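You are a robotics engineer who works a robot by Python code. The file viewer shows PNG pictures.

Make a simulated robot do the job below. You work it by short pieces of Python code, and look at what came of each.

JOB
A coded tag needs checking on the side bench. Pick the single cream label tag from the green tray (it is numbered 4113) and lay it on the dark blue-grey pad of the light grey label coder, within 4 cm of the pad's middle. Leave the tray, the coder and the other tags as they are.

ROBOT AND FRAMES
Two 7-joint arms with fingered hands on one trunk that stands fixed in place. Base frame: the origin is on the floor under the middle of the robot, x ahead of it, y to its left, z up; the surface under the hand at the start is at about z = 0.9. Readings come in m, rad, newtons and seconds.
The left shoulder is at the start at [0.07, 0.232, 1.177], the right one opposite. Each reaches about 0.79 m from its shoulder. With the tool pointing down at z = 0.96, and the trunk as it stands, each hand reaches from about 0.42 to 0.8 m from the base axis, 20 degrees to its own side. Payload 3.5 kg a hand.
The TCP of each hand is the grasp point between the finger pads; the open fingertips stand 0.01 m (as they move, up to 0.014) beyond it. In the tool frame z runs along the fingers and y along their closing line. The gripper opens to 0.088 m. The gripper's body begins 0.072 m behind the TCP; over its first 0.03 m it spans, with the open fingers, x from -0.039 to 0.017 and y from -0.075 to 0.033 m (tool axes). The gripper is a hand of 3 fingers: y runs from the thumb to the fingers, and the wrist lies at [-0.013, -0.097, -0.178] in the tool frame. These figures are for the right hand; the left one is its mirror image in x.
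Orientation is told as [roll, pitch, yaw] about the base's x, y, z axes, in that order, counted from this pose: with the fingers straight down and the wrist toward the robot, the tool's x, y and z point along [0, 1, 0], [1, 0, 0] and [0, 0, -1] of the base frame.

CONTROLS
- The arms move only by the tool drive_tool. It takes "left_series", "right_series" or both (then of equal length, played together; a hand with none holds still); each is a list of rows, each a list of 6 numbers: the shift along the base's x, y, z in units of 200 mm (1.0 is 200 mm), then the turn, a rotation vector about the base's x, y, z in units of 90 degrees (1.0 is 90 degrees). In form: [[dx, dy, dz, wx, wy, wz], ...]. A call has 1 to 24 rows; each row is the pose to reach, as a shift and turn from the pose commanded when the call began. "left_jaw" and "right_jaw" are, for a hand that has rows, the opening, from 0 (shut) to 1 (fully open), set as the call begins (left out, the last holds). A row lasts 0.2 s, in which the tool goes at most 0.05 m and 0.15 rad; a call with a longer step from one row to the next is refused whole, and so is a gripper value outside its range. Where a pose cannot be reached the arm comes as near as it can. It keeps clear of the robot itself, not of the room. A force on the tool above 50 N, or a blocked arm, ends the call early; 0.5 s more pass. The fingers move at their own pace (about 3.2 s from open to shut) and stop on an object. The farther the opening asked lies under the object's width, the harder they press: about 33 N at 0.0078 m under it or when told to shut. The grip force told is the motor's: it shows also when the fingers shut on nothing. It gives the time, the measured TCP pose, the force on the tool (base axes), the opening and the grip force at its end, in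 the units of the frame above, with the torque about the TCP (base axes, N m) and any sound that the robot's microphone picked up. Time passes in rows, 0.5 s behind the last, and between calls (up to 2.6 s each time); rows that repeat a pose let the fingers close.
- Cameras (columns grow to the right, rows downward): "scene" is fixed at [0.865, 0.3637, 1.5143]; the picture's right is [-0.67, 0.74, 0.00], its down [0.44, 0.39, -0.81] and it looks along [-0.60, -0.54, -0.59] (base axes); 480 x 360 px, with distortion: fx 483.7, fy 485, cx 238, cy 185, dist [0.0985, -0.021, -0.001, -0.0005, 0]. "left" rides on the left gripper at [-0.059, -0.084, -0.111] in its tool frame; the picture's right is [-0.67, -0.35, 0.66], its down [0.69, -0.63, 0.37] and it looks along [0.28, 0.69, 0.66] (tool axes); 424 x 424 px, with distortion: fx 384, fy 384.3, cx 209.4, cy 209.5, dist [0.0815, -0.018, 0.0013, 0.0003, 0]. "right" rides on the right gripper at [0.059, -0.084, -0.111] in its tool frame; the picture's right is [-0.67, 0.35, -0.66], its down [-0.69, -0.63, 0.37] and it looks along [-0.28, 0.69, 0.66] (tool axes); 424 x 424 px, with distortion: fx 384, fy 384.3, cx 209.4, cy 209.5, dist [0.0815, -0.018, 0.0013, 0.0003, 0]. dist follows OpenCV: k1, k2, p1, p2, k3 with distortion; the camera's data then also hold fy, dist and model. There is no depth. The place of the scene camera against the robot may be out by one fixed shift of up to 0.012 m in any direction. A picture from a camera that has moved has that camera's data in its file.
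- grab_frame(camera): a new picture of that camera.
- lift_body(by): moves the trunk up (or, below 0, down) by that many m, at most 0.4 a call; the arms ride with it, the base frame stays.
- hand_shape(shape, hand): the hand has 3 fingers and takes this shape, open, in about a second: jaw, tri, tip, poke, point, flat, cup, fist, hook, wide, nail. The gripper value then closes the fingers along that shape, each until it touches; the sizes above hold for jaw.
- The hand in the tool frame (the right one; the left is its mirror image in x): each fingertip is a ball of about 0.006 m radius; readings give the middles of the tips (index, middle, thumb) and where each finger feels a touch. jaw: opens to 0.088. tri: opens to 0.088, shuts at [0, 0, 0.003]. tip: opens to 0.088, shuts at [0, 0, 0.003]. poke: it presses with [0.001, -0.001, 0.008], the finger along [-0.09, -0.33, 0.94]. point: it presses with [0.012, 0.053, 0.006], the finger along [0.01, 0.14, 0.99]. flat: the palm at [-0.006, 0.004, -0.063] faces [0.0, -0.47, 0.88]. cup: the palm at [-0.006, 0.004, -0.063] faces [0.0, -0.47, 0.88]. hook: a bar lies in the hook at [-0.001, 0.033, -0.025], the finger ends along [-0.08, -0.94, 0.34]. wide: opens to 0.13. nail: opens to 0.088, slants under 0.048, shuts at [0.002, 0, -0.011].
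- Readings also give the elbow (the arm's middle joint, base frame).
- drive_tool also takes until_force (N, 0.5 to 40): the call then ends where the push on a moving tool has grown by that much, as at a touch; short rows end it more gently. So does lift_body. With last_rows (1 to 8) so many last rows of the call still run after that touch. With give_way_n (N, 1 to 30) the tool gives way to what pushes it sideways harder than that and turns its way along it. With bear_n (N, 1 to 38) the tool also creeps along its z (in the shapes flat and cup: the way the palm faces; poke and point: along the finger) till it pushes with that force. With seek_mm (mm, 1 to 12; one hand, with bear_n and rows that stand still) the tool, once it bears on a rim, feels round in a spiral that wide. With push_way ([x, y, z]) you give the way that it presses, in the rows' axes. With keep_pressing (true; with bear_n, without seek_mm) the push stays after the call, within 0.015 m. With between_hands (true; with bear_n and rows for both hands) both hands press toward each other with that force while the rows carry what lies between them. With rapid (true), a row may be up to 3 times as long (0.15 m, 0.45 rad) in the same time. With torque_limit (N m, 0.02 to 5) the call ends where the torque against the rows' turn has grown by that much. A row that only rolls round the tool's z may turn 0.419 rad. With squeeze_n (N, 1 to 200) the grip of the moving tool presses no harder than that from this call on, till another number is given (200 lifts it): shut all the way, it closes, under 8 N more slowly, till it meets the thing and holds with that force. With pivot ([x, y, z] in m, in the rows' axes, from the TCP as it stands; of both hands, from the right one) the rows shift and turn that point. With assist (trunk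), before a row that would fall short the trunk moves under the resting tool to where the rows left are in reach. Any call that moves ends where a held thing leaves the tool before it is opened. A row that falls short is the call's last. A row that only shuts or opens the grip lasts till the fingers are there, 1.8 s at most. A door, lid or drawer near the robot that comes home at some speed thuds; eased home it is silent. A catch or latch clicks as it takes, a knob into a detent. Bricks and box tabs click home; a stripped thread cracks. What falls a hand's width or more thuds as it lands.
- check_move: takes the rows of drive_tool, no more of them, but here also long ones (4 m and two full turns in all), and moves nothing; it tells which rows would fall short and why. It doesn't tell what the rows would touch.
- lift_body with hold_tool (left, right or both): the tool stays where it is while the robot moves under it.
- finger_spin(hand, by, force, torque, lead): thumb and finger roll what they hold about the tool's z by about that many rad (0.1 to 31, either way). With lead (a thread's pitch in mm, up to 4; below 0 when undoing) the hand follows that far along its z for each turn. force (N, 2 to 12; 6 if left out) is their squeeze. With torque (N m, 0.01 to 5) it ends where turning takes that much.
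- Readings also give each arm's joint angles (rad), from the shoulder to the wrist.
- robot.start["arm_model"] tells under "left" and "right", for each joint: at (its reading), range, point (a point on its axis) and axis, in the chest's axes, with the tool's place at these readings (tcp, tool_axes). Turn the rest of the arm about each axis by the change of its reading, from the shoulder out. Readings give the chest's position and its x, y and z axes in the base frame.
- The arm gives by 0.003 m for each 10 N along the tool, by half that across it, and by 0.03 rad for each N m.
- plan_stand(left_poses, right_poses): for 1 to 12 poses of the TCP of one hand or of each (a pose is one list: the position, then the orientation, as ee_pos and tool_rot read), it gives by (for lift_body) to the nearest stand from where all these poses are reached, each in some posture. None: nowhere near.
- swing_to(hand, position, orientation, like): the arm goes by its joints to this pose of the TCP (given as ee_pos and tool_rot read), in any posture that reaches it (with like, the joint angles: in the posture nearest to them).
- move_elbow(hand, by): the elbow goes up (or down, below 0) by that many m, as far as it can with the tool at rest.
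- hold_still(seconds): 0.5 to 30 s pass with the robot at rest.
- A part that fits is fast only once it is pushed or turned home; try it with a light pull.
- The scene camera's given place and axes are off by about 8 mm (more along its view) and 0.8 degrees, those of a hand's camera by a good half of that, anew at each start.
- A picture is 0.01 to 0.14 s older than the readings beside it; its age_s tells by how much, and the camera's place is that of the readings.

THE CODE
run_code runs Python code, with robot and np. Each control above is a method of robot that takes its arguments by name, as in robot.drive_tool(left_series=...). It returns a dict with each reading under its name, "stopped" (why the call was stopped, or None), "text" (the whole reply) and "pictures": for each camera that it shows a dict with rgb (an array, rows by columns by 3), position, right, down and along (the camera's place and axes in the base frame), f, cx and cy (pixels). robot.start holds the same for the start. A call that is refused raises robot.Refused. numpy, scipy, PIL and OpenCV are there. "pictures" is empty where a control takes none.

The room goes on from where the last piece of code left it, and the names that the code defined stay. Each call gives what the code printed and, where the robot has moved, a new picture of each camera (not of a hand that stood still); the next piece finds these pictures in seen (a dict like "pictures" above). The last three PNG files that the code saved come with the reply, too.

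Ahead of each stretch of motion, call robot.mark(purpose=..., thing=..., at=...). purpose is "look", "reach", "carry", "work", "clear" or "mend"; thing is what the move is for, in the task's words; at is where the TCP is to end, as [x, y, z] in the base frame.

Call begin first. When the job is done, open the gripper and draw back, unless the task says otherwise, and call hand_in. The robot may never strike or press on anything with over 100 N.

Request:
begin()

```text
The code runs in /workdir/runs/start0.
time: 0.0
left_ee_pos: [0.4075, 0.1763, 1.2351]
left_tool_rot: [0.001, 0.0, -0.001]
left_force: [0.1, 0.1, 1.0]
left_torque: [0.03, 0.0, 0.0]
left_opening: 0.0878
left_grasp_force: 0.0
left_shape: jaw
left_fingertips: [[-0.006, 0.0487, 0.0019], [0.0092, 0.0499, 0.0029], [0.0, -0.0498, 0.0012]]
left_joint angles: [2.084, 1.389, -1.091, 2.119, 2.36, -2.023, 1.904]
left_elbow: [0.2249, 0.4469, 1.3189]
right_ee_pos: [0.3996, -0.2401, 1.2182]
right_tool_rot: [0.0, 0.0, 0.0]
right_force: [0.7, 0.2, -0.1]
right_torque: [-0.01, 0.02, 0.01]
right_opening: 0.0877
right_grasp_force: 0.1
right_shape: jaw
right_fingertips: [[0.0046, 0.049, 0.003], [-0.0087, 0.0488, 0.0036], [-0.0003, -0.0506, 0.0012]]
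right_joint angles: [1.728, 1.559, -0.747, 2.18, -2.171, 2.075, -2.765]
right_elbow: [0.1924, -0.4888, 1.2732]
trunk travel left (down, up): [-0.232, 0.223]
chest position: [0.013, -0.0004, 1.1558]
chest axes: [[0.991, -0.0002, -0.1342], [0.0002, 1.0, 0.0002], [0.1342, -0.0003, 0.991]]
at 0 s; pictures: scene, right, left
```

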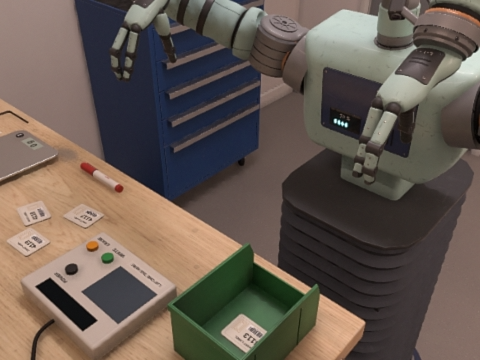

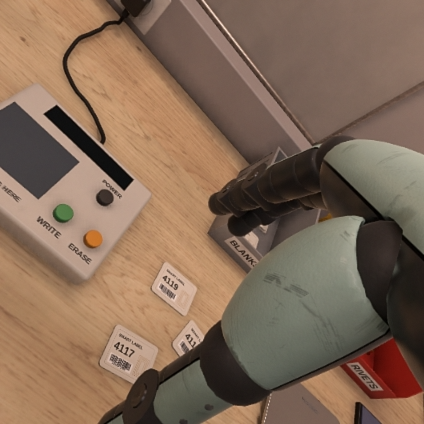

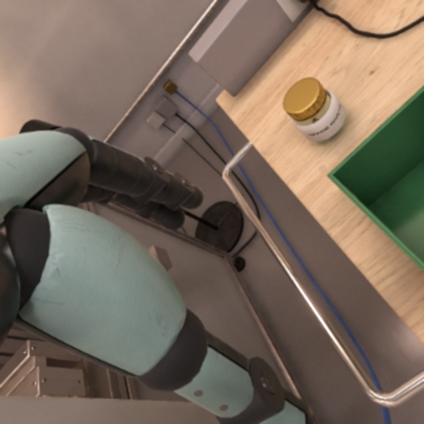

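```python
from PIL import Image
import cv2
print(robot.start.keys())
for k,v in robot.start['pictures'].items():
    print(k,{a:b for a,b in v.items() if a!='rgb'})
    im=Image.fromarray(v['rgb']); im.resize((im.width*3,im.height*3),Image.LANCZOS).save(k+'0.png')
print(robot.start['arm_model'])
```

```text
dict_keys(['stopped', 'text', 'time', 'left_ee_pos', 'left_tool_rot', 'left_force', 'left_torque', 'left_opening', 'left_grasp_force', 'left_shape', 'left_fingertips', 'left_joint angles', 'left_elbow', 'right_ee_pos', 'right_tool_rot', 'right_force', 'right_torque', 'right_opening', 'right_grasp_force', 'right_shape', 'right_fingertips', 'right_joint angles', 'right_elbow', 'trunk travel left (down, up)', 'chest position', 'chest axes', 'pictures', 'arm_model'])
scene {'position': array([0.865 , 0.3637, 1.5143]), 'right': array([-0.6693,  0.743 ,  0.    ]), 'down': array([ 0.438 ,  0.3946, -0.8077]), 'along': array([-0.6002, -0.5406, -0.5895]), 'f': 483.7, 'cx': 238.0, 'cy': 185.0, 'fy': 485.0, 'dist': array([ 0.0985, -0.021 , -0.001 , -0.0005,  0.    ]), 'model': 'radial', 'age_s': 0.028}
right {'position': array([ 0.3155, -0.183 ,  1.3302]), 'right': array([ 0.3491, -0.6706,  0.6545]), 'down': array([-0.63  , -0.685 , -0.3659]), 'along': array([ 0.6937, -0.2846, -0.6617]), 'f': 384.0, 'cx': 209.4, 'cy': 209.5, 'fy': 384.3, 'dist': array([ 0.0815, -0.018 ,  0.0013,  0.0003,  0.    ]), 'model': 'radial', 'age_s': 0.045}
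left {'position': array([0.3237, 0.1172, 1.3454]), 'right': array([-0.3491, -0.6702, -0.655 ]), 'down': array([-0.6297,  0.6854, -0.3656]), 'along': array([ 0.6939,  0.2849, -0.6613]), 'f': 384.0, 'cx': 209.4, 'cy': 209.5, 'fy': 384.3, 'dist': array([ 0.0815, -0.018 ,  0.0013,  0.0003,  0.    ]), 'model': 'radial', 'age_s': 0.045}
{'left': {'at': [2.08322, 1.38998, -1.09153, 2.11796, 2.35969, -2.02266, 1.90398], 'range': [[-1.15192, 2.96706], [-0.40143, 2.56563], [-2.56563, 2.56563], [0.03491, 2.51327], [-2.86234, 2.86234], [-2.86234, 2.86234], [-3.00197, 3.00197]], 'point': [[0.037, 0.1733, 0.0009], [0.0543, 0.2319, 0.0293], [0.0906, 0.3024, 0.0726], [0.1886, 0.4488, 0.1919], [0.222, 0.3727, 0.2398], [0.2574, 0.1901, 0.2963], [0.2962, 0.1901, 0.2573]], 'axis': [[0.0007, -0.9554, -0.2953], [-0.4924, -0.2573, 0.8315], [-0.402, -0.7801, -0.4795], [0.7929, -0.0346, -0.6084], [-0.182, 0.9394, -0.2906], [-0.9331, 0.2829, -0.2222], [-0.7048, 0.0006, 0.7094]], 'slides': [False, False, False, False, False, False, False], 'tcp': [0.3776, 0.1773, 0.1333], 'tool_axes': [[-0.0001, 1.0, -0.001], [0.9907, 0.0002, 0.136], [0.136, -0.001, -0.9907]]}, 'right': {'at': [1.72753, 1.55788, -0.74613, 2.18027, -2.17102, 2.07467, -2.76478], 'range': [[-1.15192, 2.96706], [-0.40143, 2.56563], [-2.56563, 2.56563], [0.03491, 2.51327], [-2.86234, 2.86234], [-2.86234, 2.86234], [-3.00197, 3.00197]], 'point': [[0.037, -0.1727, 0.001], [0.0566, -0.2333, 0.023], [0.084, -0.3141, 0.0527], [0.163, -0.4899, 0.1428], [0.202, -0.4236, 0.2001], [0.2514, -0.2533, 0.2798], [0.2901, -0.2533, 0.2407]], 'axis': [[-0.0008, -0.9553, 0.2957], [0.1585, -0.2921, -0.9432], [0.3032, -0.8947, 0.3281], [-0.7975, -0.0498, 0.6012], [0.254, 0.8762, 0.4097], [0.1261, 0.8052, -0.5794], [0.7044, 0.0, -0.7098]], 'slides': [False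, False, False, False, False, False, False], 'tcp': [0.3715, -0.2406, 0.1167], 'tool_axes': [[0.0, 1.0, 0.0], [0.9908, 0.0, 0.1353], [0.1353, 0.0001, -0.9908]]}}
at 0 s; pictures: scene0.png, right0.png, left0.png
```

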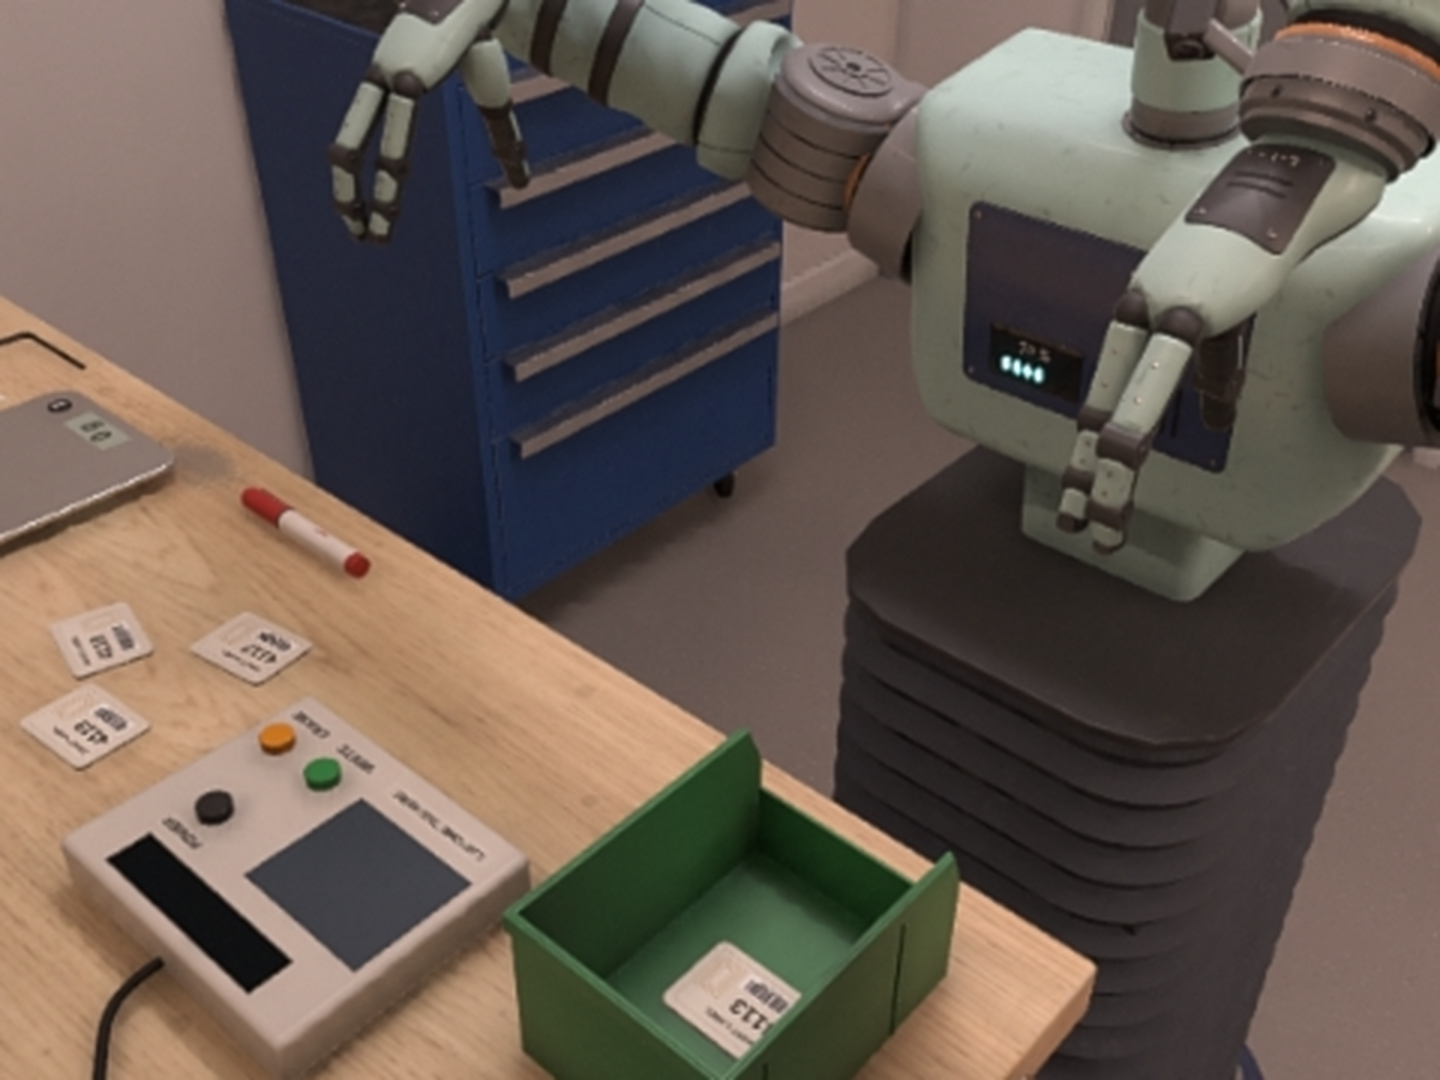

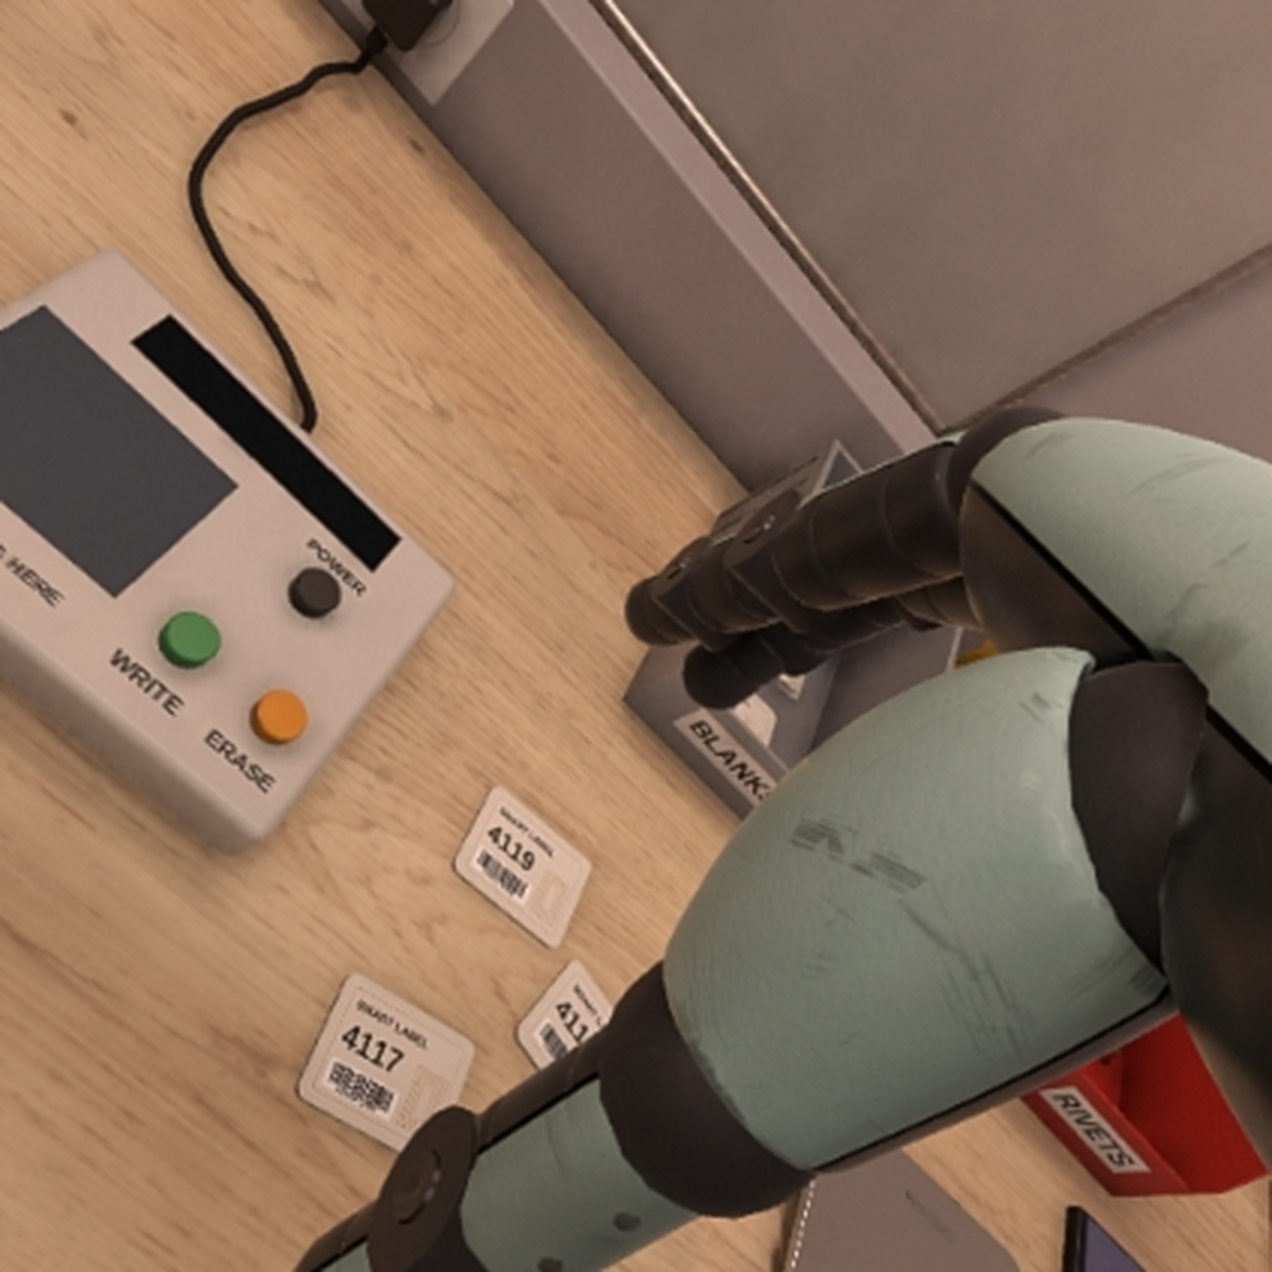

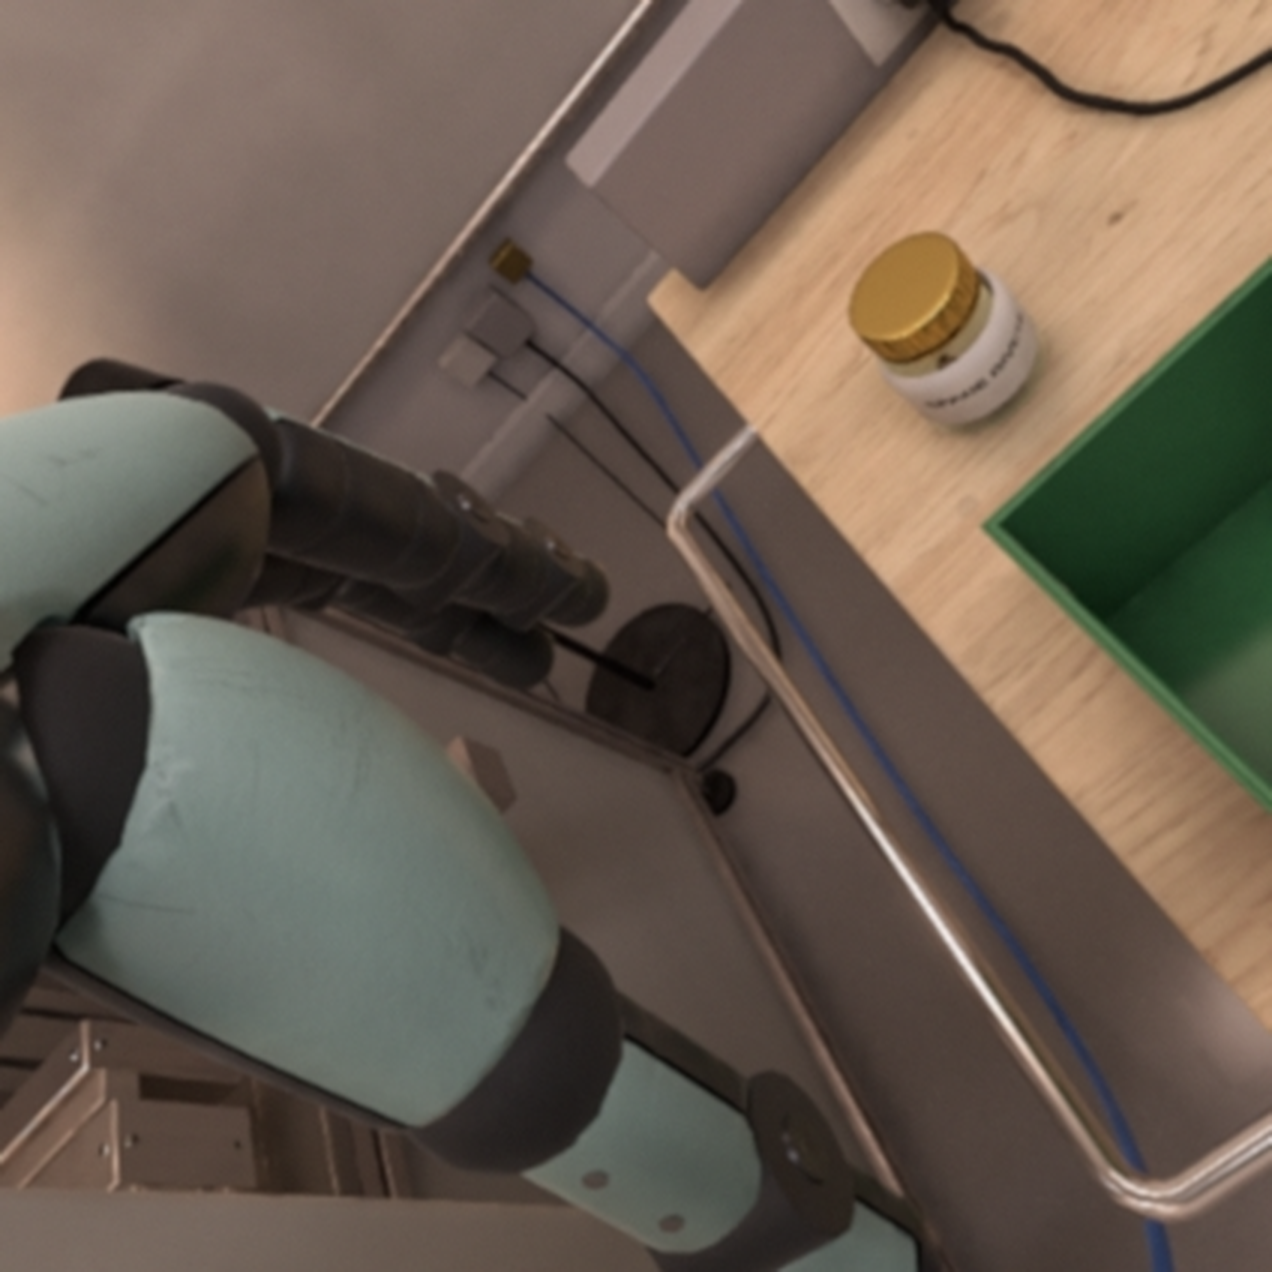

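```python
def K(c): return np.array([[c['f'],0,c['cx']],[0,c.get('fy',c['f']),c['cy']],[0,0,1.]])
def Rc(c): return np.array([c['right'],c['down'],c['along']]).T
def ray(c,uv):
    p=cv2.undistortPoints(np.array([[uv]],float),K(c),np.array(c['dist'],float))[0,0]
    d=Rc(c)@np.array([p[0],p[1],1]); return np.array(c['position']),d/np.linalg.norm(d)
def onz(c,uv,z):
    o,d=ray(c,uv); return o+d*(z-o[2])/d[2]
def proj(c,P):
    P=np.atleast_2d(P); q=(P-c['position'])@Rc(c)
    return cv2.projectPoints(q.reshape(-1,1,3).astype(float),np.zeros(3),np.zeros(3),K(c),np.array(c['dist'],float))[0].reshape(-1,2)
def tri(obs):
    A=np.zeros((3,3));b=np.zeros(3);rs=[ray(c,uv) for c,uv in obs]
    for o,d in rs:
        M=np.eye(3)-np.outer(d,d);A+=M;b+=M@o
    P=np.linalg.solve(A,b)
    return P,[float(np.linalg.norm(np.cross(P-o,d))) for o,d in rs]
def u3(x,y,s=3): return ((x+.5)/s-.5,(y+.5)/s-.5)
np.set_printoptions(precision=4,suppress=True)
P0=robot.start['pictures'];S,R0,L0=P0['scene'],P0['right'],P0['left']
pairs={'green':((322,771),(190,637)),'orange':((277,736),(280,715)),'black':((214,804),(315,592)),
'pad_a':((362,799),(116,597)),'pad_b':((245,875),(238,486)),'pad_c':((354,970),(45,305)),
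'disp1':((151,833),(375,571)),'disp2':((107,859),(401,541)),'disp3':((249,993),(170,315)),'disp4':((292,961),(131,342)),
't4117a':((257,686),(350,972)),'t4117b':((314,649),(293,1095)),'t4117c':((190,650),(476,1043)),
't4119a':((79,770),(497,783)),'t4119b':((152,724),(452,868)),'t4119c':((20,724),(594,865)),'t4119d':((88,682),(556,949))}
for k,(a,b) in pairs.items(): print(k,*tri([(S,u3(*a)),(R0,u3(*b))]))
def crop(c,box,s,name):
    im=Image.fromarray(c['rgb']).crop(box); im.resize((im.width*s,im.height*s),Image.BICUBIC).save(name)
crop(S,(160,235,330,360),8,'c1.png')
```

```text
green [ 0.5668 -0.2013  0.9244] [0.00317470532164044, 0.003174705321640526]
orange [ 0.5668 -0.2462  0.9235] [0.0025899372467058056, 0.0025899372467057214]
black [ 0.6214 -0.2244  0.9247] [0.0025593739916573164, 0.0025593739916572157]
pad_a [ 0.5623 -0.1722  0.9188] [0.0027860325594972956, 0.0027860325594972328]
pad_b [ 0.6375 -0.172   0.9206] [0.002091960115627934, 0.0020919601156278262]
pad_c [ 0.6371 -0.0763  0.9235] [0.0030843327921669388, 0.0030843327921670086]
disp1 [ 0.6543 -0.2371  0.9203] [0.0008752482507089906, 0.0008752482507089715]
disp2 [ 0.6788 -0.2376  0.9197] [0.0012657945200191345, 0.001265794520019165]
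disp3 [ 0.6784 -0.104   0.9229] [0.0025433147444588133, 0.0025433147444588883]
disp4 [ 0.6537 -0.1042  0.9227] [0.0030160381202188444, 0.003016038120218884]
t4117a [ 0.5251 -0.3438  0.8778] [0.002341338898353463, 0.002341338898353414]
t4117b [ 0.4755 -0.3523  0.8737] [0.0025702810024518094, 0.002570281002451707]
t4117c [ 0.5346 -0.4096  0.8786] [0.0006069226303190308, 0.000606922630319053]
t4119a [ 0.6416 -0.3542  0.882 ] [0.0007600534781170159, 0.0007600534781169949]
t4119b [ 0.5909 -0.3578  0.8814] [0.0018927654425192056, 0.0018927654425189425]
t4119c [ 0.6447 -0.4222  0.881 ] [0.0005971631712271898, 0.0005971631712274638]
t4119d [ 0.5961 -0.4259  0.8801] [0.0017447581498512082, 0.001744758149851356]
at 0 s; pictures: c1.png
```

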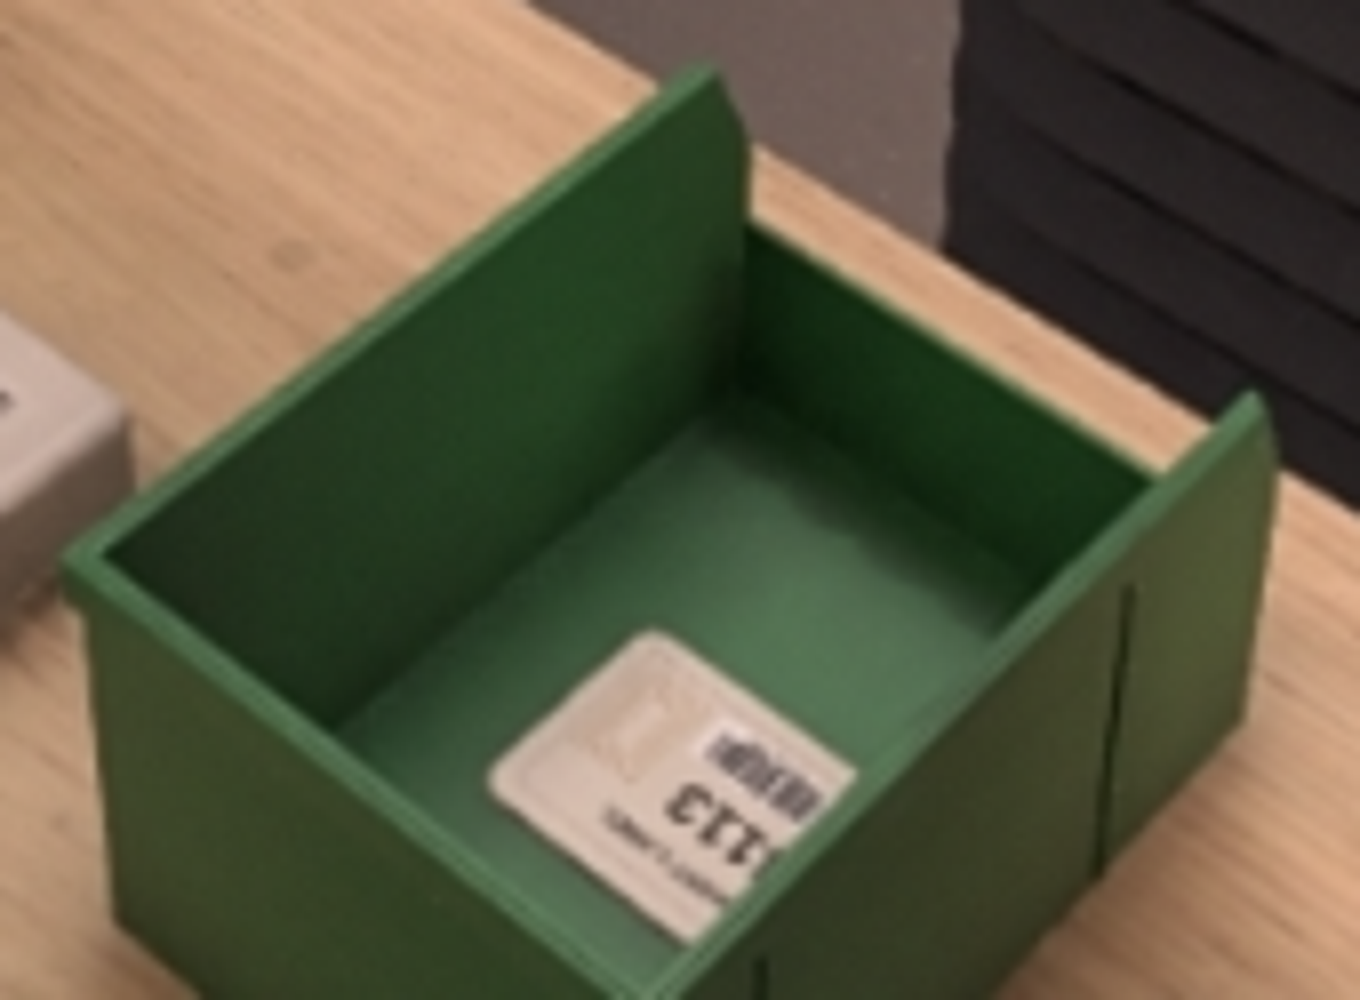

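```python
def c8(x,y): return (160+(x+.5)/8-.5,235+(y+.5)/8-.5)
print('far-left rim corner',tri([(S,c8(650,1010)),(L0,u3(992,525))]))
for z in (0.878,0.884):
    print(z)
    for n,p in dict(tagA=(652,622),tagB=(480,778),tagE1=(858,772),tagE2=(692,944),fl_nr=(730,385),fl_side=(335,725),out_fr=(118,918),out_nl=(1245,718),out_l=(1000,985)).items(): print(n,onz(S,c8(*p),z))
for z in (0.95,0.96,0.97,0.98):
    print(z)
    for n,p in dict(fr=(85,555),nr=(705,68),nl=(1252,395),fl=(650,1010)).items(): print(n,onz(S,c8(*p),z))
    for p in [(992,525),(1270,265),(1270,805)]: print('L',onz(L0,u3(*p),z))
for z in (0.92,0.93,0.94):print(z,onz(S,c8(750,218),z),onz(S,c8(1155,480),z))
print(onz(L0,u3(1105,618),0.881),onz(L0,u3(1270,485),0.881))
for n,ps in dict(a=[(257,686),(314,649),(246,610),(190,650)],b=[(79,770),(152,724),(88,682),(20,724)]).items():
    Q=np.array([onz(S,u3(*p),0.879) for p in ps]);print(Q,np.linalg.norm(Q-np.roll(Q,1,0),axis=1))
Q=np.array([onz(R0,u3(*p),0.879) for p in [(497,783),(452,868),(556,949),(594,865)]]);print(Q,np.linalg.norm(Q-np.roll(Q,1,0),axis=1))
crop(R0,(85,250,215,390),9,'c2.png')
crop(S,(0,190,120,265),11,'c3.png')
```

```text
far-left rim corner (array([0.5978, 0.1251, 0.9881]), [0.0021653468029139526, 0.00216534680291392])
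0.878
tagA [0.4753 0.0195 0.878 ]
tagB [0.5259 0.0195 0.878 ]
tagE1 [0.4752 0.0736 0.878 ]
tagE2 [0.5258 0.0746 0.878 ]
fl_nr [ 0.4164 -0.0103  0.878 ]
fl_side [ 0.5361 -0.0106  0.878 ]
out_fr [ 0.5939 -0.01    0.878 ]
out_nl [0.4136 0.1224 0.878 ]
out_l [0.4938 0.1227 0.878 ]
0.884
tagA [0.479  0.0227 0.884 ]
tagB [0.5291 0.0227 0.884 ]
tagE1 [0.4789 0.0763 0.884 ]
tagE2 [0.529  0.0773 0.884 ]
fl_nr [ 0.4206 -0.0067  0.884 ]
fl_side [ 0.5392 -0.0071  0.884 ]
out_fr [ 0.5964 -0.0064  0.884 ]
out_nl [0.4178 0.1246 0.884 ]
out_l [0.4973 0.125  0.884 ]
0.95
fr [ 0.5776 -0.0295  0.95  ]
nr [ 0.4034 -0.0299  0.95  ]
nl [0.4015 0.108  0.95  ]
fl [0.578  0.1102 0.95  ]
L [0.6283 0.1238 0.95  ]
L [ 0.6298 -0.0092  0.95  ]
L [0.4755 0.1256 0.95  ]
0.96
fr [ 0.5827 -0.0226  0.96  ]
nr [ 0.4116 -0.0229  0.96  ]
nl [0.4097 0.1126 0.96  ]
fl [0.5831 0.1147 0.96  ]
L [0.6206 0.1236 0.96  ]
L [ 0.6221 -0.006   0.96  ]
L [0.4717 0.1254 0.96  ]
0.97
fr [ 0.5878 -0.0156  0.97  ]
nr [ 0.4198 -0.0159  0.97  ]
nl [0.4179 0.1171 0.97  ]
fl [0.5882 0.1192 0.97  ]
L [0.6129 0.1235 0.97  ]
L [ 0.6143 -0.0028  0.97  ]
L [0.4678 0.1252 0.97  ]
0.98
fr [ 0.5929 -0.0086  0.98  ]
nr [ 0.428 -0.009  0.98 ]
nl [0.4262 0.1216 0.98  ]
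fl [0.5933 0.1237 0.98  ]
L [0.6051 0.1233 0.98  ]
L [0.6066 0.0004 0.98  ]
L [0.464  0.1249 0.98  ]
0.92 [ 0.4075 -0.0131  0.92  ] [0.4082 0.0929 0.92  ]
0.93 [ 0.4152 -0.0068  0.93  ] [0.4159 0.0975 0.93  ]
0.94 [ 0.4229 -0.0005  0.94  ] [0.4236 0.102  0.94  ]
[0.604  0.1196 0.881 ] [0.6015 0.0391 0.881 ]
[[ 0.5263 -0.3453  0.879 ]
 [ 0.4794 -0.3494  0.879 ]
 [ 0.4854 -0.4198  0.879 ]
 [ 0.5349 -0.4099  0.879 ]] [0.0652 0.0471 0.0707 0.0504]
[[ 0.6408 -0.3586  0.879 ]
 [ 0.5904 -0.363   0.879 ]
 [ 0.5959 -0.4298  0.879 ]
 [ 0.6439 -0.4238  0.879 ]] [0.0652 0.0506 0.067  0.0483]
[[ 0.6431 -0.3547  0.879 ]
 [ 0.5908 -0.357   0.879 ]
 [ 0.5953 -0.4248  0.879 ]
 [ 0.6467 -0.4238  0.879 ]] [0.0692 0.0524 0.0679 0.0514]
at 0 s; pictures: c2.png, c3.png
```

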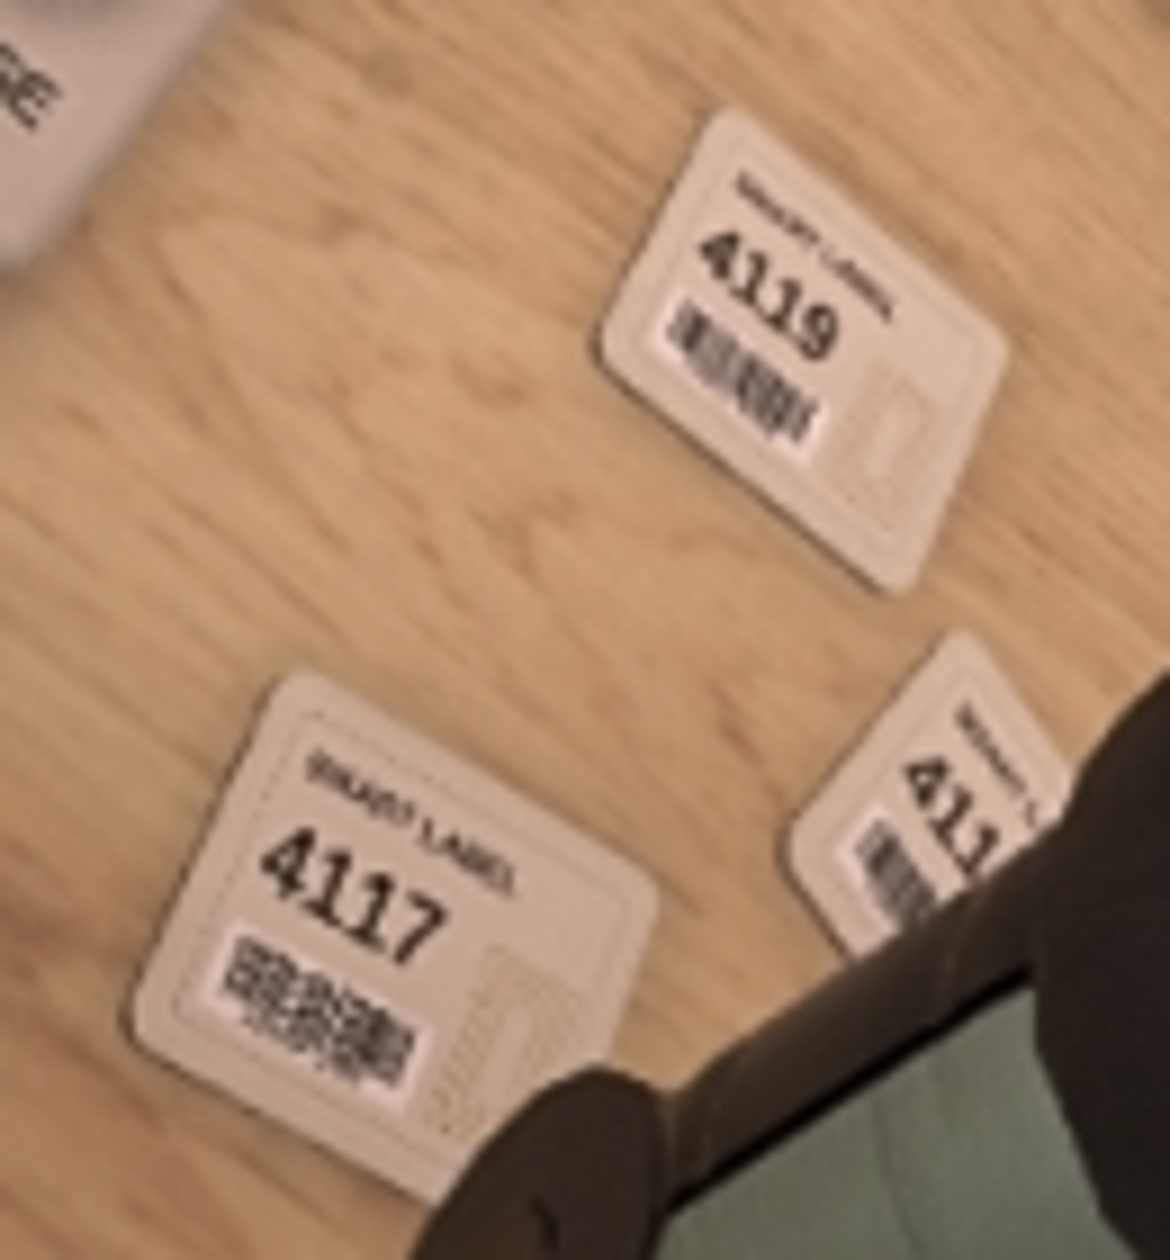

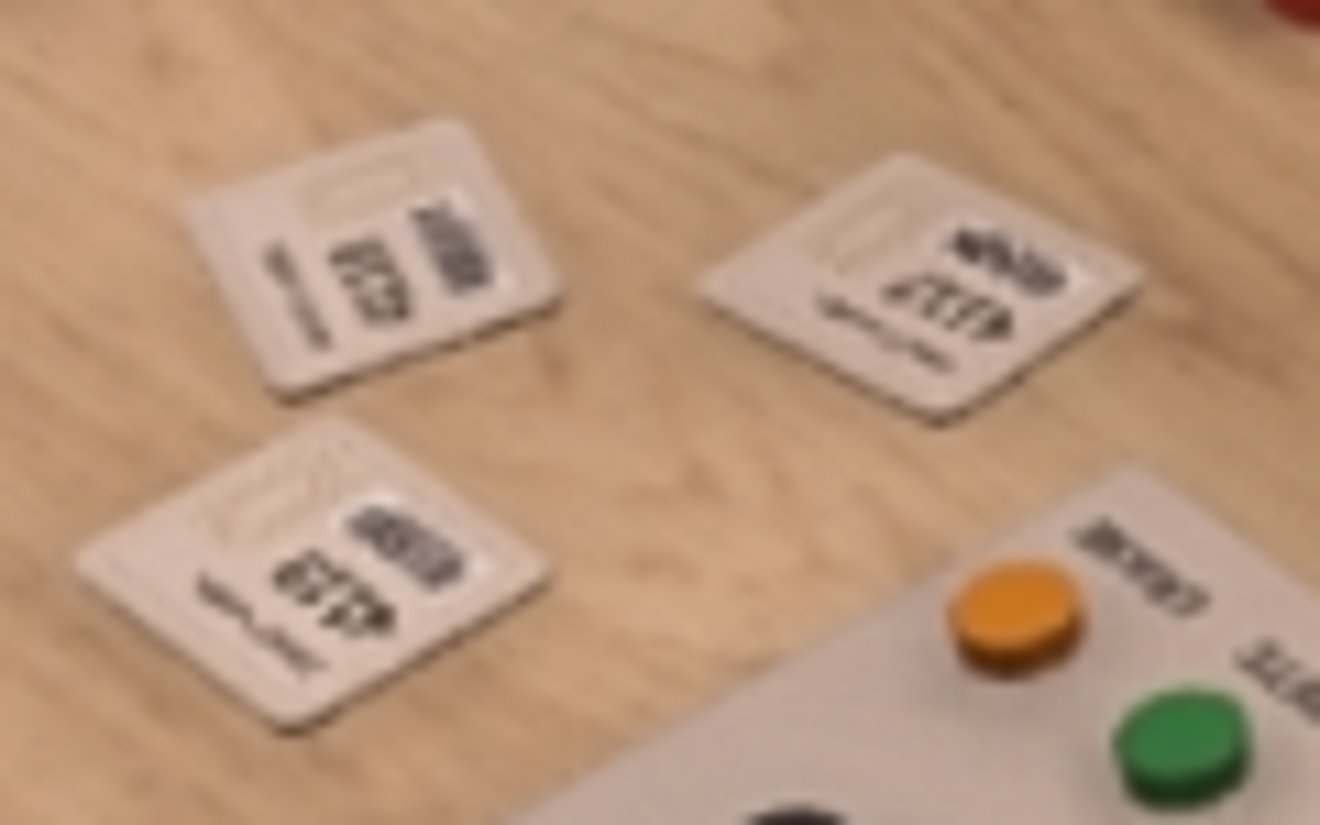

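```python
from scipy.spatial.transform import Rotation as Rot
st=robot.start
p0=np.array(st['left_ee_pos'])
def rows_to(pts,p0,rv=None):
    return [list((np.array(p)-p0)/0.2)+list((np.zeros(3) if rv is None else np.array(rv[i]))/(np.pi/2)) for i,p in enumerate(pts)]
way=[(0.504,0.065,1.0),(0.504,0.065,0.888),(0.504,0.065,1.03),(0.6,-0.115,1.03),(0.6,-0.115,0.928)]
r=robot.check_move(left_series=rows_to(way,p0));print(r['text'])
r=robot.plan_stand(left_poses=[list(w)+[0,0,0] for w in way]);print(r['text'])
# rectified top views
def top(c,x0,x1,y0,y1,z,res=0.0002):
    xs=np.arange(x1,x0,-res);ys=np.arange(y1,y0,-res)
    X,Y=np.meshgrid(xs,ys,indexing='ij');P=np.stack([X,Y,np.full_like(X,z)],-1).reshape(-1,3)
    uv=proj(c,P).reshape(len(xs),len(ys),2).astype(np.float32)
    return cv2.remap(np.ascontiguousarray(c['rgb']),uv[...,0],uv[...,1],cv2.INTER_CUBIC)
a=top(S,0.45,0.55,0.01,0.11,0.884);b=top(S,0.57,0.67,-0.44,-0.34,0.88);c=top(R0,0.57,0.67,-0.44,-0.34,0.88)
Image.fromarray(np.hstack([a,b,c])).save('top.png')
```

```text
every row is in reach
left fingertips at the last pose, as now bent (base frame): [[0.648, -0.119, 0.927], [0.649, -0.105, 0.926], [0.549, -0.114, 0.928]]
by: -0.1
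at 0 s; pictures: scene, top.png
```

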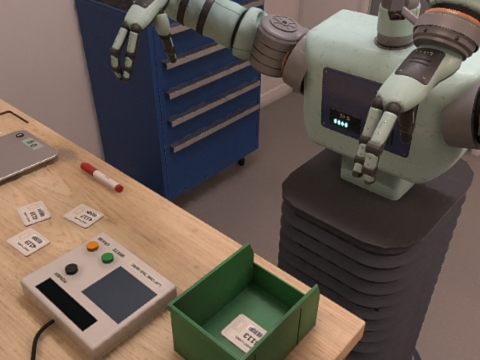

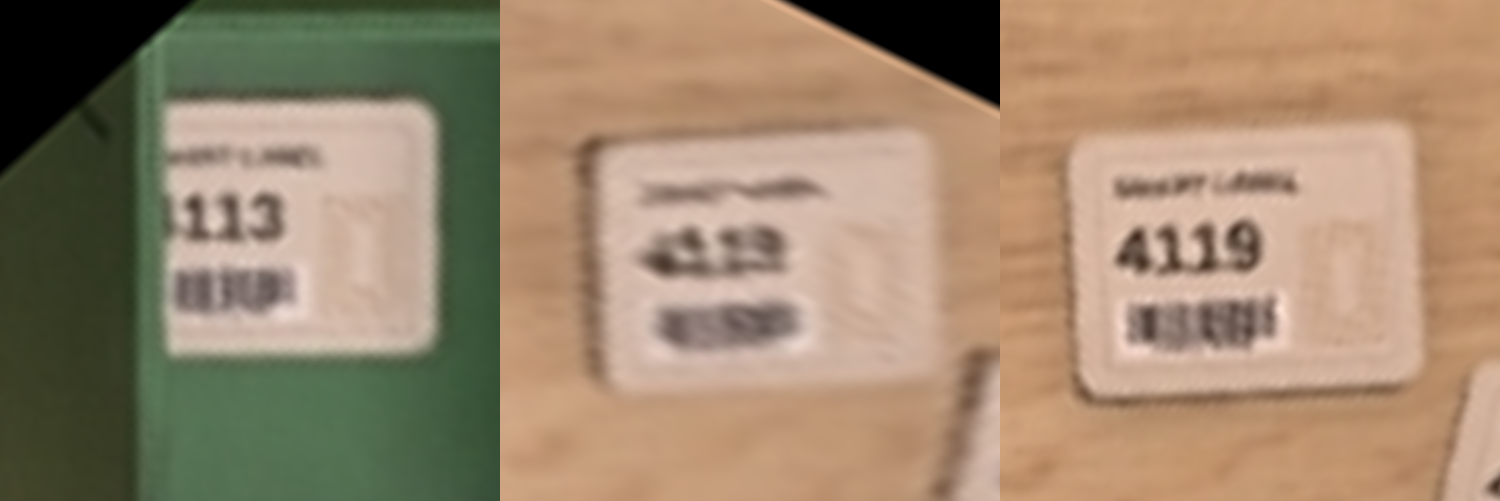

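```python
for w in way:
    print(w,robot.plan_stand(left_poses=[list(w)+[0,0,0]])['text'],'| R',robot.plan_stand(right_poses=[list(w)+[0,0,0]])['text'])
for z in (0.87,0.85,0.82):
    print(z,robot.check_move(left_series=rows_to([way[0],(0.504,0.065,z)],p0))['text'])
for e in [(0.6,-0.125,0.91),(0.62,-0.14,0.9)]:
    print(e,robot.check_move(left_series=rows_to(way[:4]+[e],p0))['text'])
pr=np.array(st['right_ee_pos'])
print('R',robot.check_move(right_series=rows_to(way,pr))['text'])
```

```text
(0.504, 0.065, 1.0) by: 0.0 | R by: 0.0
(0.504, 0.065, 0.888) by: 0.0 | R by: 0.0
(0.504, 0.065, 1.03) by: 0.0 | R by: 0.0
(0.6, -0.115, 1.03) by: -0.1 | R by: 0.0
(0.6, -0.115, 0.928) by: -0.2 | R by: 0.0
0.87 every row is in reach
left fingertips at the last pose, as now bent (base frame): [[0.552, 0.061, 0.869], [0.553, 0.075, 0.868], [0.453, 0.066, 0.87]]
0.85 every row is in reach
left fingertips at the last pose, as now bent (base frame): [[0.552, 0.061, 0.849], [0.553, 0.075, 0.848], [0.453, 0.066, 0.85]]
0.82 every row is in reach
left fingertips at the last pose, as now bent (base frame): [[0.552, 0.061, 0.819], [0.553, 0.075, 0.818], [0.453, 0.066, 0.82]]
(0.6, -0.125, 0.91) every row is in reach
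left fingertips at the last pose, as now bent (base frame): [[0.648, -0.129, 0.909], [0.649, -0.115, 0.908], [0.549, -0.124, 0.91]]
(0.62, -0.14, 0.9) every row is in reach
left fingertips at the last pose, as now bent (base frame): [[0.668, -0.144, 0.899], [0.669, -0.13, 0.898], [0.569, -0.139, 0.9]]
R every row is in reach
right fingertips at the last pose, as now bent (base frame): [[0.648, -0.111, 0.928], [0.649, -0.125, 0.927], [0.549, -0.116, 0.929]]
at 0 s; pictures: scene
```

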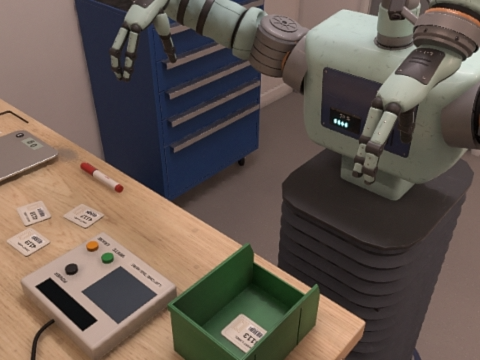

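```python
print(proj(S,L0['position']),proj(S,R0['position']))
def toolR(rpy): return Rot.from_euler('xyz',rpy).as_matrix()@np.array([[0,1,0],[1,0,0],[0,0,-1.]]).T
for h in ('left','right'):
    T=np.array(st[h+'_ee_pos'])+np.array(st[h+'_fingertips'])@toolR(st[h+'_tool_rot']).T
    print(h,(proj(S,T)+.5)*3-.5)
crop(S,(350,0,480,110),9,'c1.png')
T=np.array(st['right_ee_pos'])+np.array(st['right_fingertips'])@toolR(st['right_tool_rot']).T
print((proj(R0,T)+.5)*3-.5)
```

```text
[[396.7093   8.9955]] [[212.1849 -22.0647]]
left [[1082.7613  475.4276]
 [1119.4178  495.1621]
 [1230.6262  376.0263]]
right [[389.352  208.3533]
 [373.5522 202.215 ]
 [528.1075 149.928 ]]
[[ 669.4396  592.9569]
 [ 720.6077  651.9414]
 [ 382.7433 1245.6143]]
at 0 s; pictures: c1.png
```

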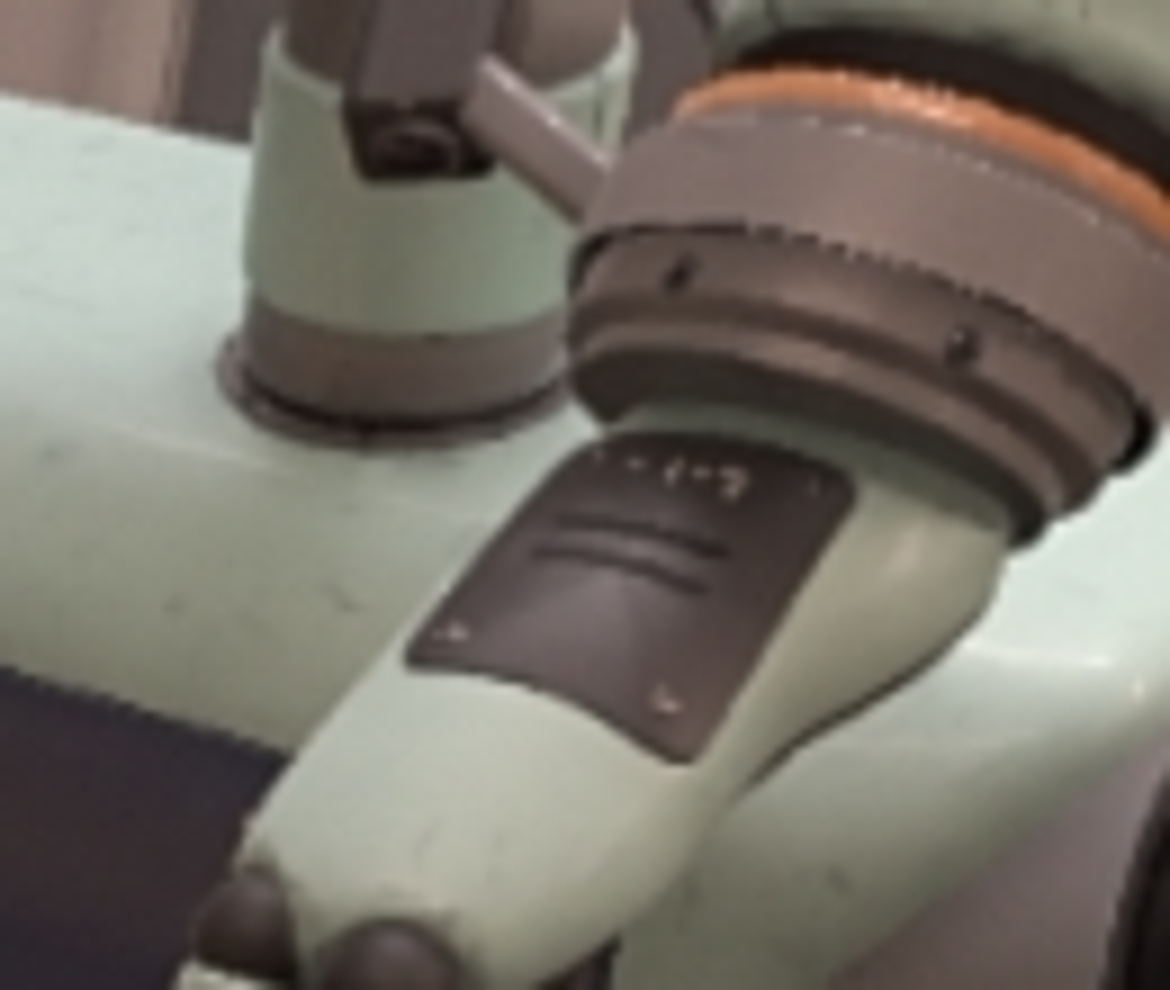

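```python
def bez(ctrl,n):
    ctrl=np.array(ctrl,float);t=np.linspace(0,1,400)
    from math import comb
    m=len(ctrl)-1
    C=sum(comb(m,i)*((1-t)**(m-i)*t**i)[:,None]*ctrl[i] for i in range(m+1))
    s=np.r_[0,np.cumsum(np.linalg.norm(np.diff(C,axis=0),axis=1))]
    u=(1-np.cos(np.pi*np.arange(1,n+1)/n))/2*s[-1]
    return np.stack([np.interp(u,s,C[:,k]) for k in range(3)],1)
def show(r,h='right'):
    for k in ['stopped','time']+[h+'_'+a for a in ('ee_pos','tool_rot','force','torque','opening','grasp_force','fingertips')]: print(k,r.get(k))
hover=np.array([0.498,0.046,1.025])
pts=bez([pr,(0.47,-0.08,1.2),(0.498,0.046,1.13),hover],14)
print(np.linalg.norm(np.diff(np.vstack([pr,pts]),axis=0),axis=1).max())
chk=robot.check_move(right_series=rows_to(pts,pr));print(chk['text'])
assert 'every row is in reach' in chk['text']
robot.mark(purpose='reach',thing='cream label tag 4113 in the green tray',at=[0.498,0.046,0.895])
r=robot.hand_shape(shape='nail',hand='right');show(r)
r=robot.drive_tool(right_series=rows_to(pts,pr),right_jaw=0.70);print(r['text'])
cmd=hover.copy()
```

```text
0.04341856339179999
every row is in reach
right fingertips at the last pose, as now bent (base frame): [[0.546, 0.05, 1.025], [0.547, 0.036, 1.024], [0.447, 0.045, 1.026]]
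stopped None
time 0.9
right_ee_pos [0.3996, -0.2402, 1.2177]
right_tool_rot [0.0, 0.0, 0.0]
right_force [0.1, -0.5, -0.3]
right_torque [-0.02, 0.03, 0.03]
right_opening 0.088
right_grasp_force 0.0
right_fingertips [[-0.0003, 0.0491, 0.0027], [-0.007, -0.0023, -0.0347], [-0.0003, -0.0506, 0.0012]]
time: 4.2
left_ee_pos: [0.4081, 0.1788, 1.2351]
left_tool_rot: [-0.001, 0.002, -0.001]
left_force: [-1.0, 0.3, 0.6]
left_torque: [-0.02, 0.03, -0.04]
left_opening: 0.0878
left_grasp_force: 0.0
left_shape: jaw
left_fingertips: [[-0.006, 0.0487, 0.0019], [0.0092, 0.0499, 0.0029], [0.0, -0.0498, 0.0012]]
left_joint angles: [2.086, 1.391, -1.093, 2.121, 2.361, -2.023, 1.906]
left_elbow: [0.2238, 0.4459, 1.3233]
right_ee_pos: [0.4982, 0.0442, 1.0281]
right_tool_rot: [0.0, 0.0, 0.0]
right_force: [0.8, 0.5, -0.4]
right_torque: [0.0, 0.0, 0.03]
right_opening: 0.0607
right_grasp_force: 0.0
right_shape: nail
right_fingertips: [[-0.0004, 0.0372, -0.0025], [-0.007, -0.0031, -0.0396], [0.0001, -0.0378, -0.0036]]
right_joint angles: [1.885, 0.562, -1.429, 1.752, -2.539, 1.74, -2.026]
right_elbow: [0.3646, -0.2506, 1.2423]
right joints allow a turn about the tool's z of: [1.222, -0.873]
trunk travel left (down, up): [-0.232, 0.223]
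chest position: [0.0131, 0.0013, 1.1559]
chest axes: [[0.9909, -0.0001, -0.1343], [0.0, 1.0, -0.001], [0.1343, 0.001, 0.9909]]
at 4 s; pictures: scene, right
```

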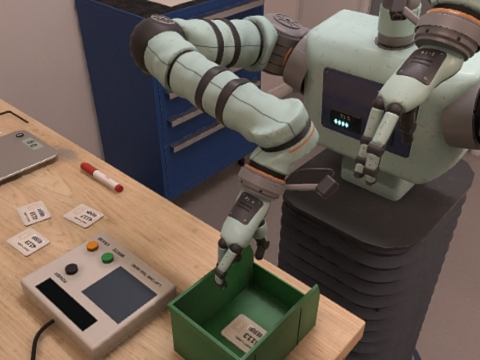

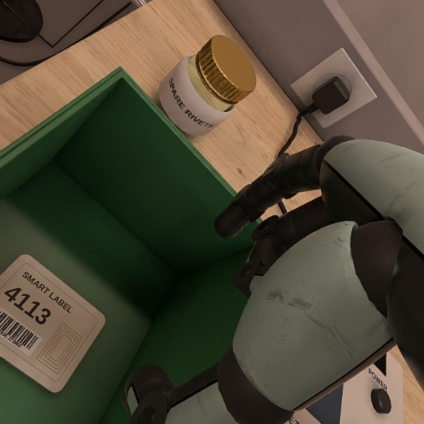

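```python
g=robot.grab_frame(camera='right');print(g.keys());print(g['text'])
R1=g['pictures']['right'];S1=robot.grab_frame(camera='scene')['pictures']['scene']
print({a:b for a,b in R1.items() if a!='rgb'})
crop(R1,(0,0,424,424),3,'r1.png');crop(S1,(190,150,350,360),6,'s1.png');crop(R1,(0,190,260,424),5,'r1c.png')
```

```text
dict_keys(['stopped', 'text', 'taken', 'pictures'])
taken
{'position': array([0.4142, 0.1045, 1.1377]), 'right': array([ 0.3496, -0.6685,  0.6564]), 'down': array([-0.6306, -0.6861, -0.3629]), 'along': array([ 0.6929, -0.287 , -0.6614]), 'f': 384.0, 'cx': 209.4, 'cy': 209.5, 'fy': 384.3, 'dist': array([ 0.0815, -0.018 ,  0.0013,  0.0003,  0.    ]), 'model': 'radial', 'age_s': 0.019}
at 4 s; pictures: r1.png, s1.png, r1c.png
```

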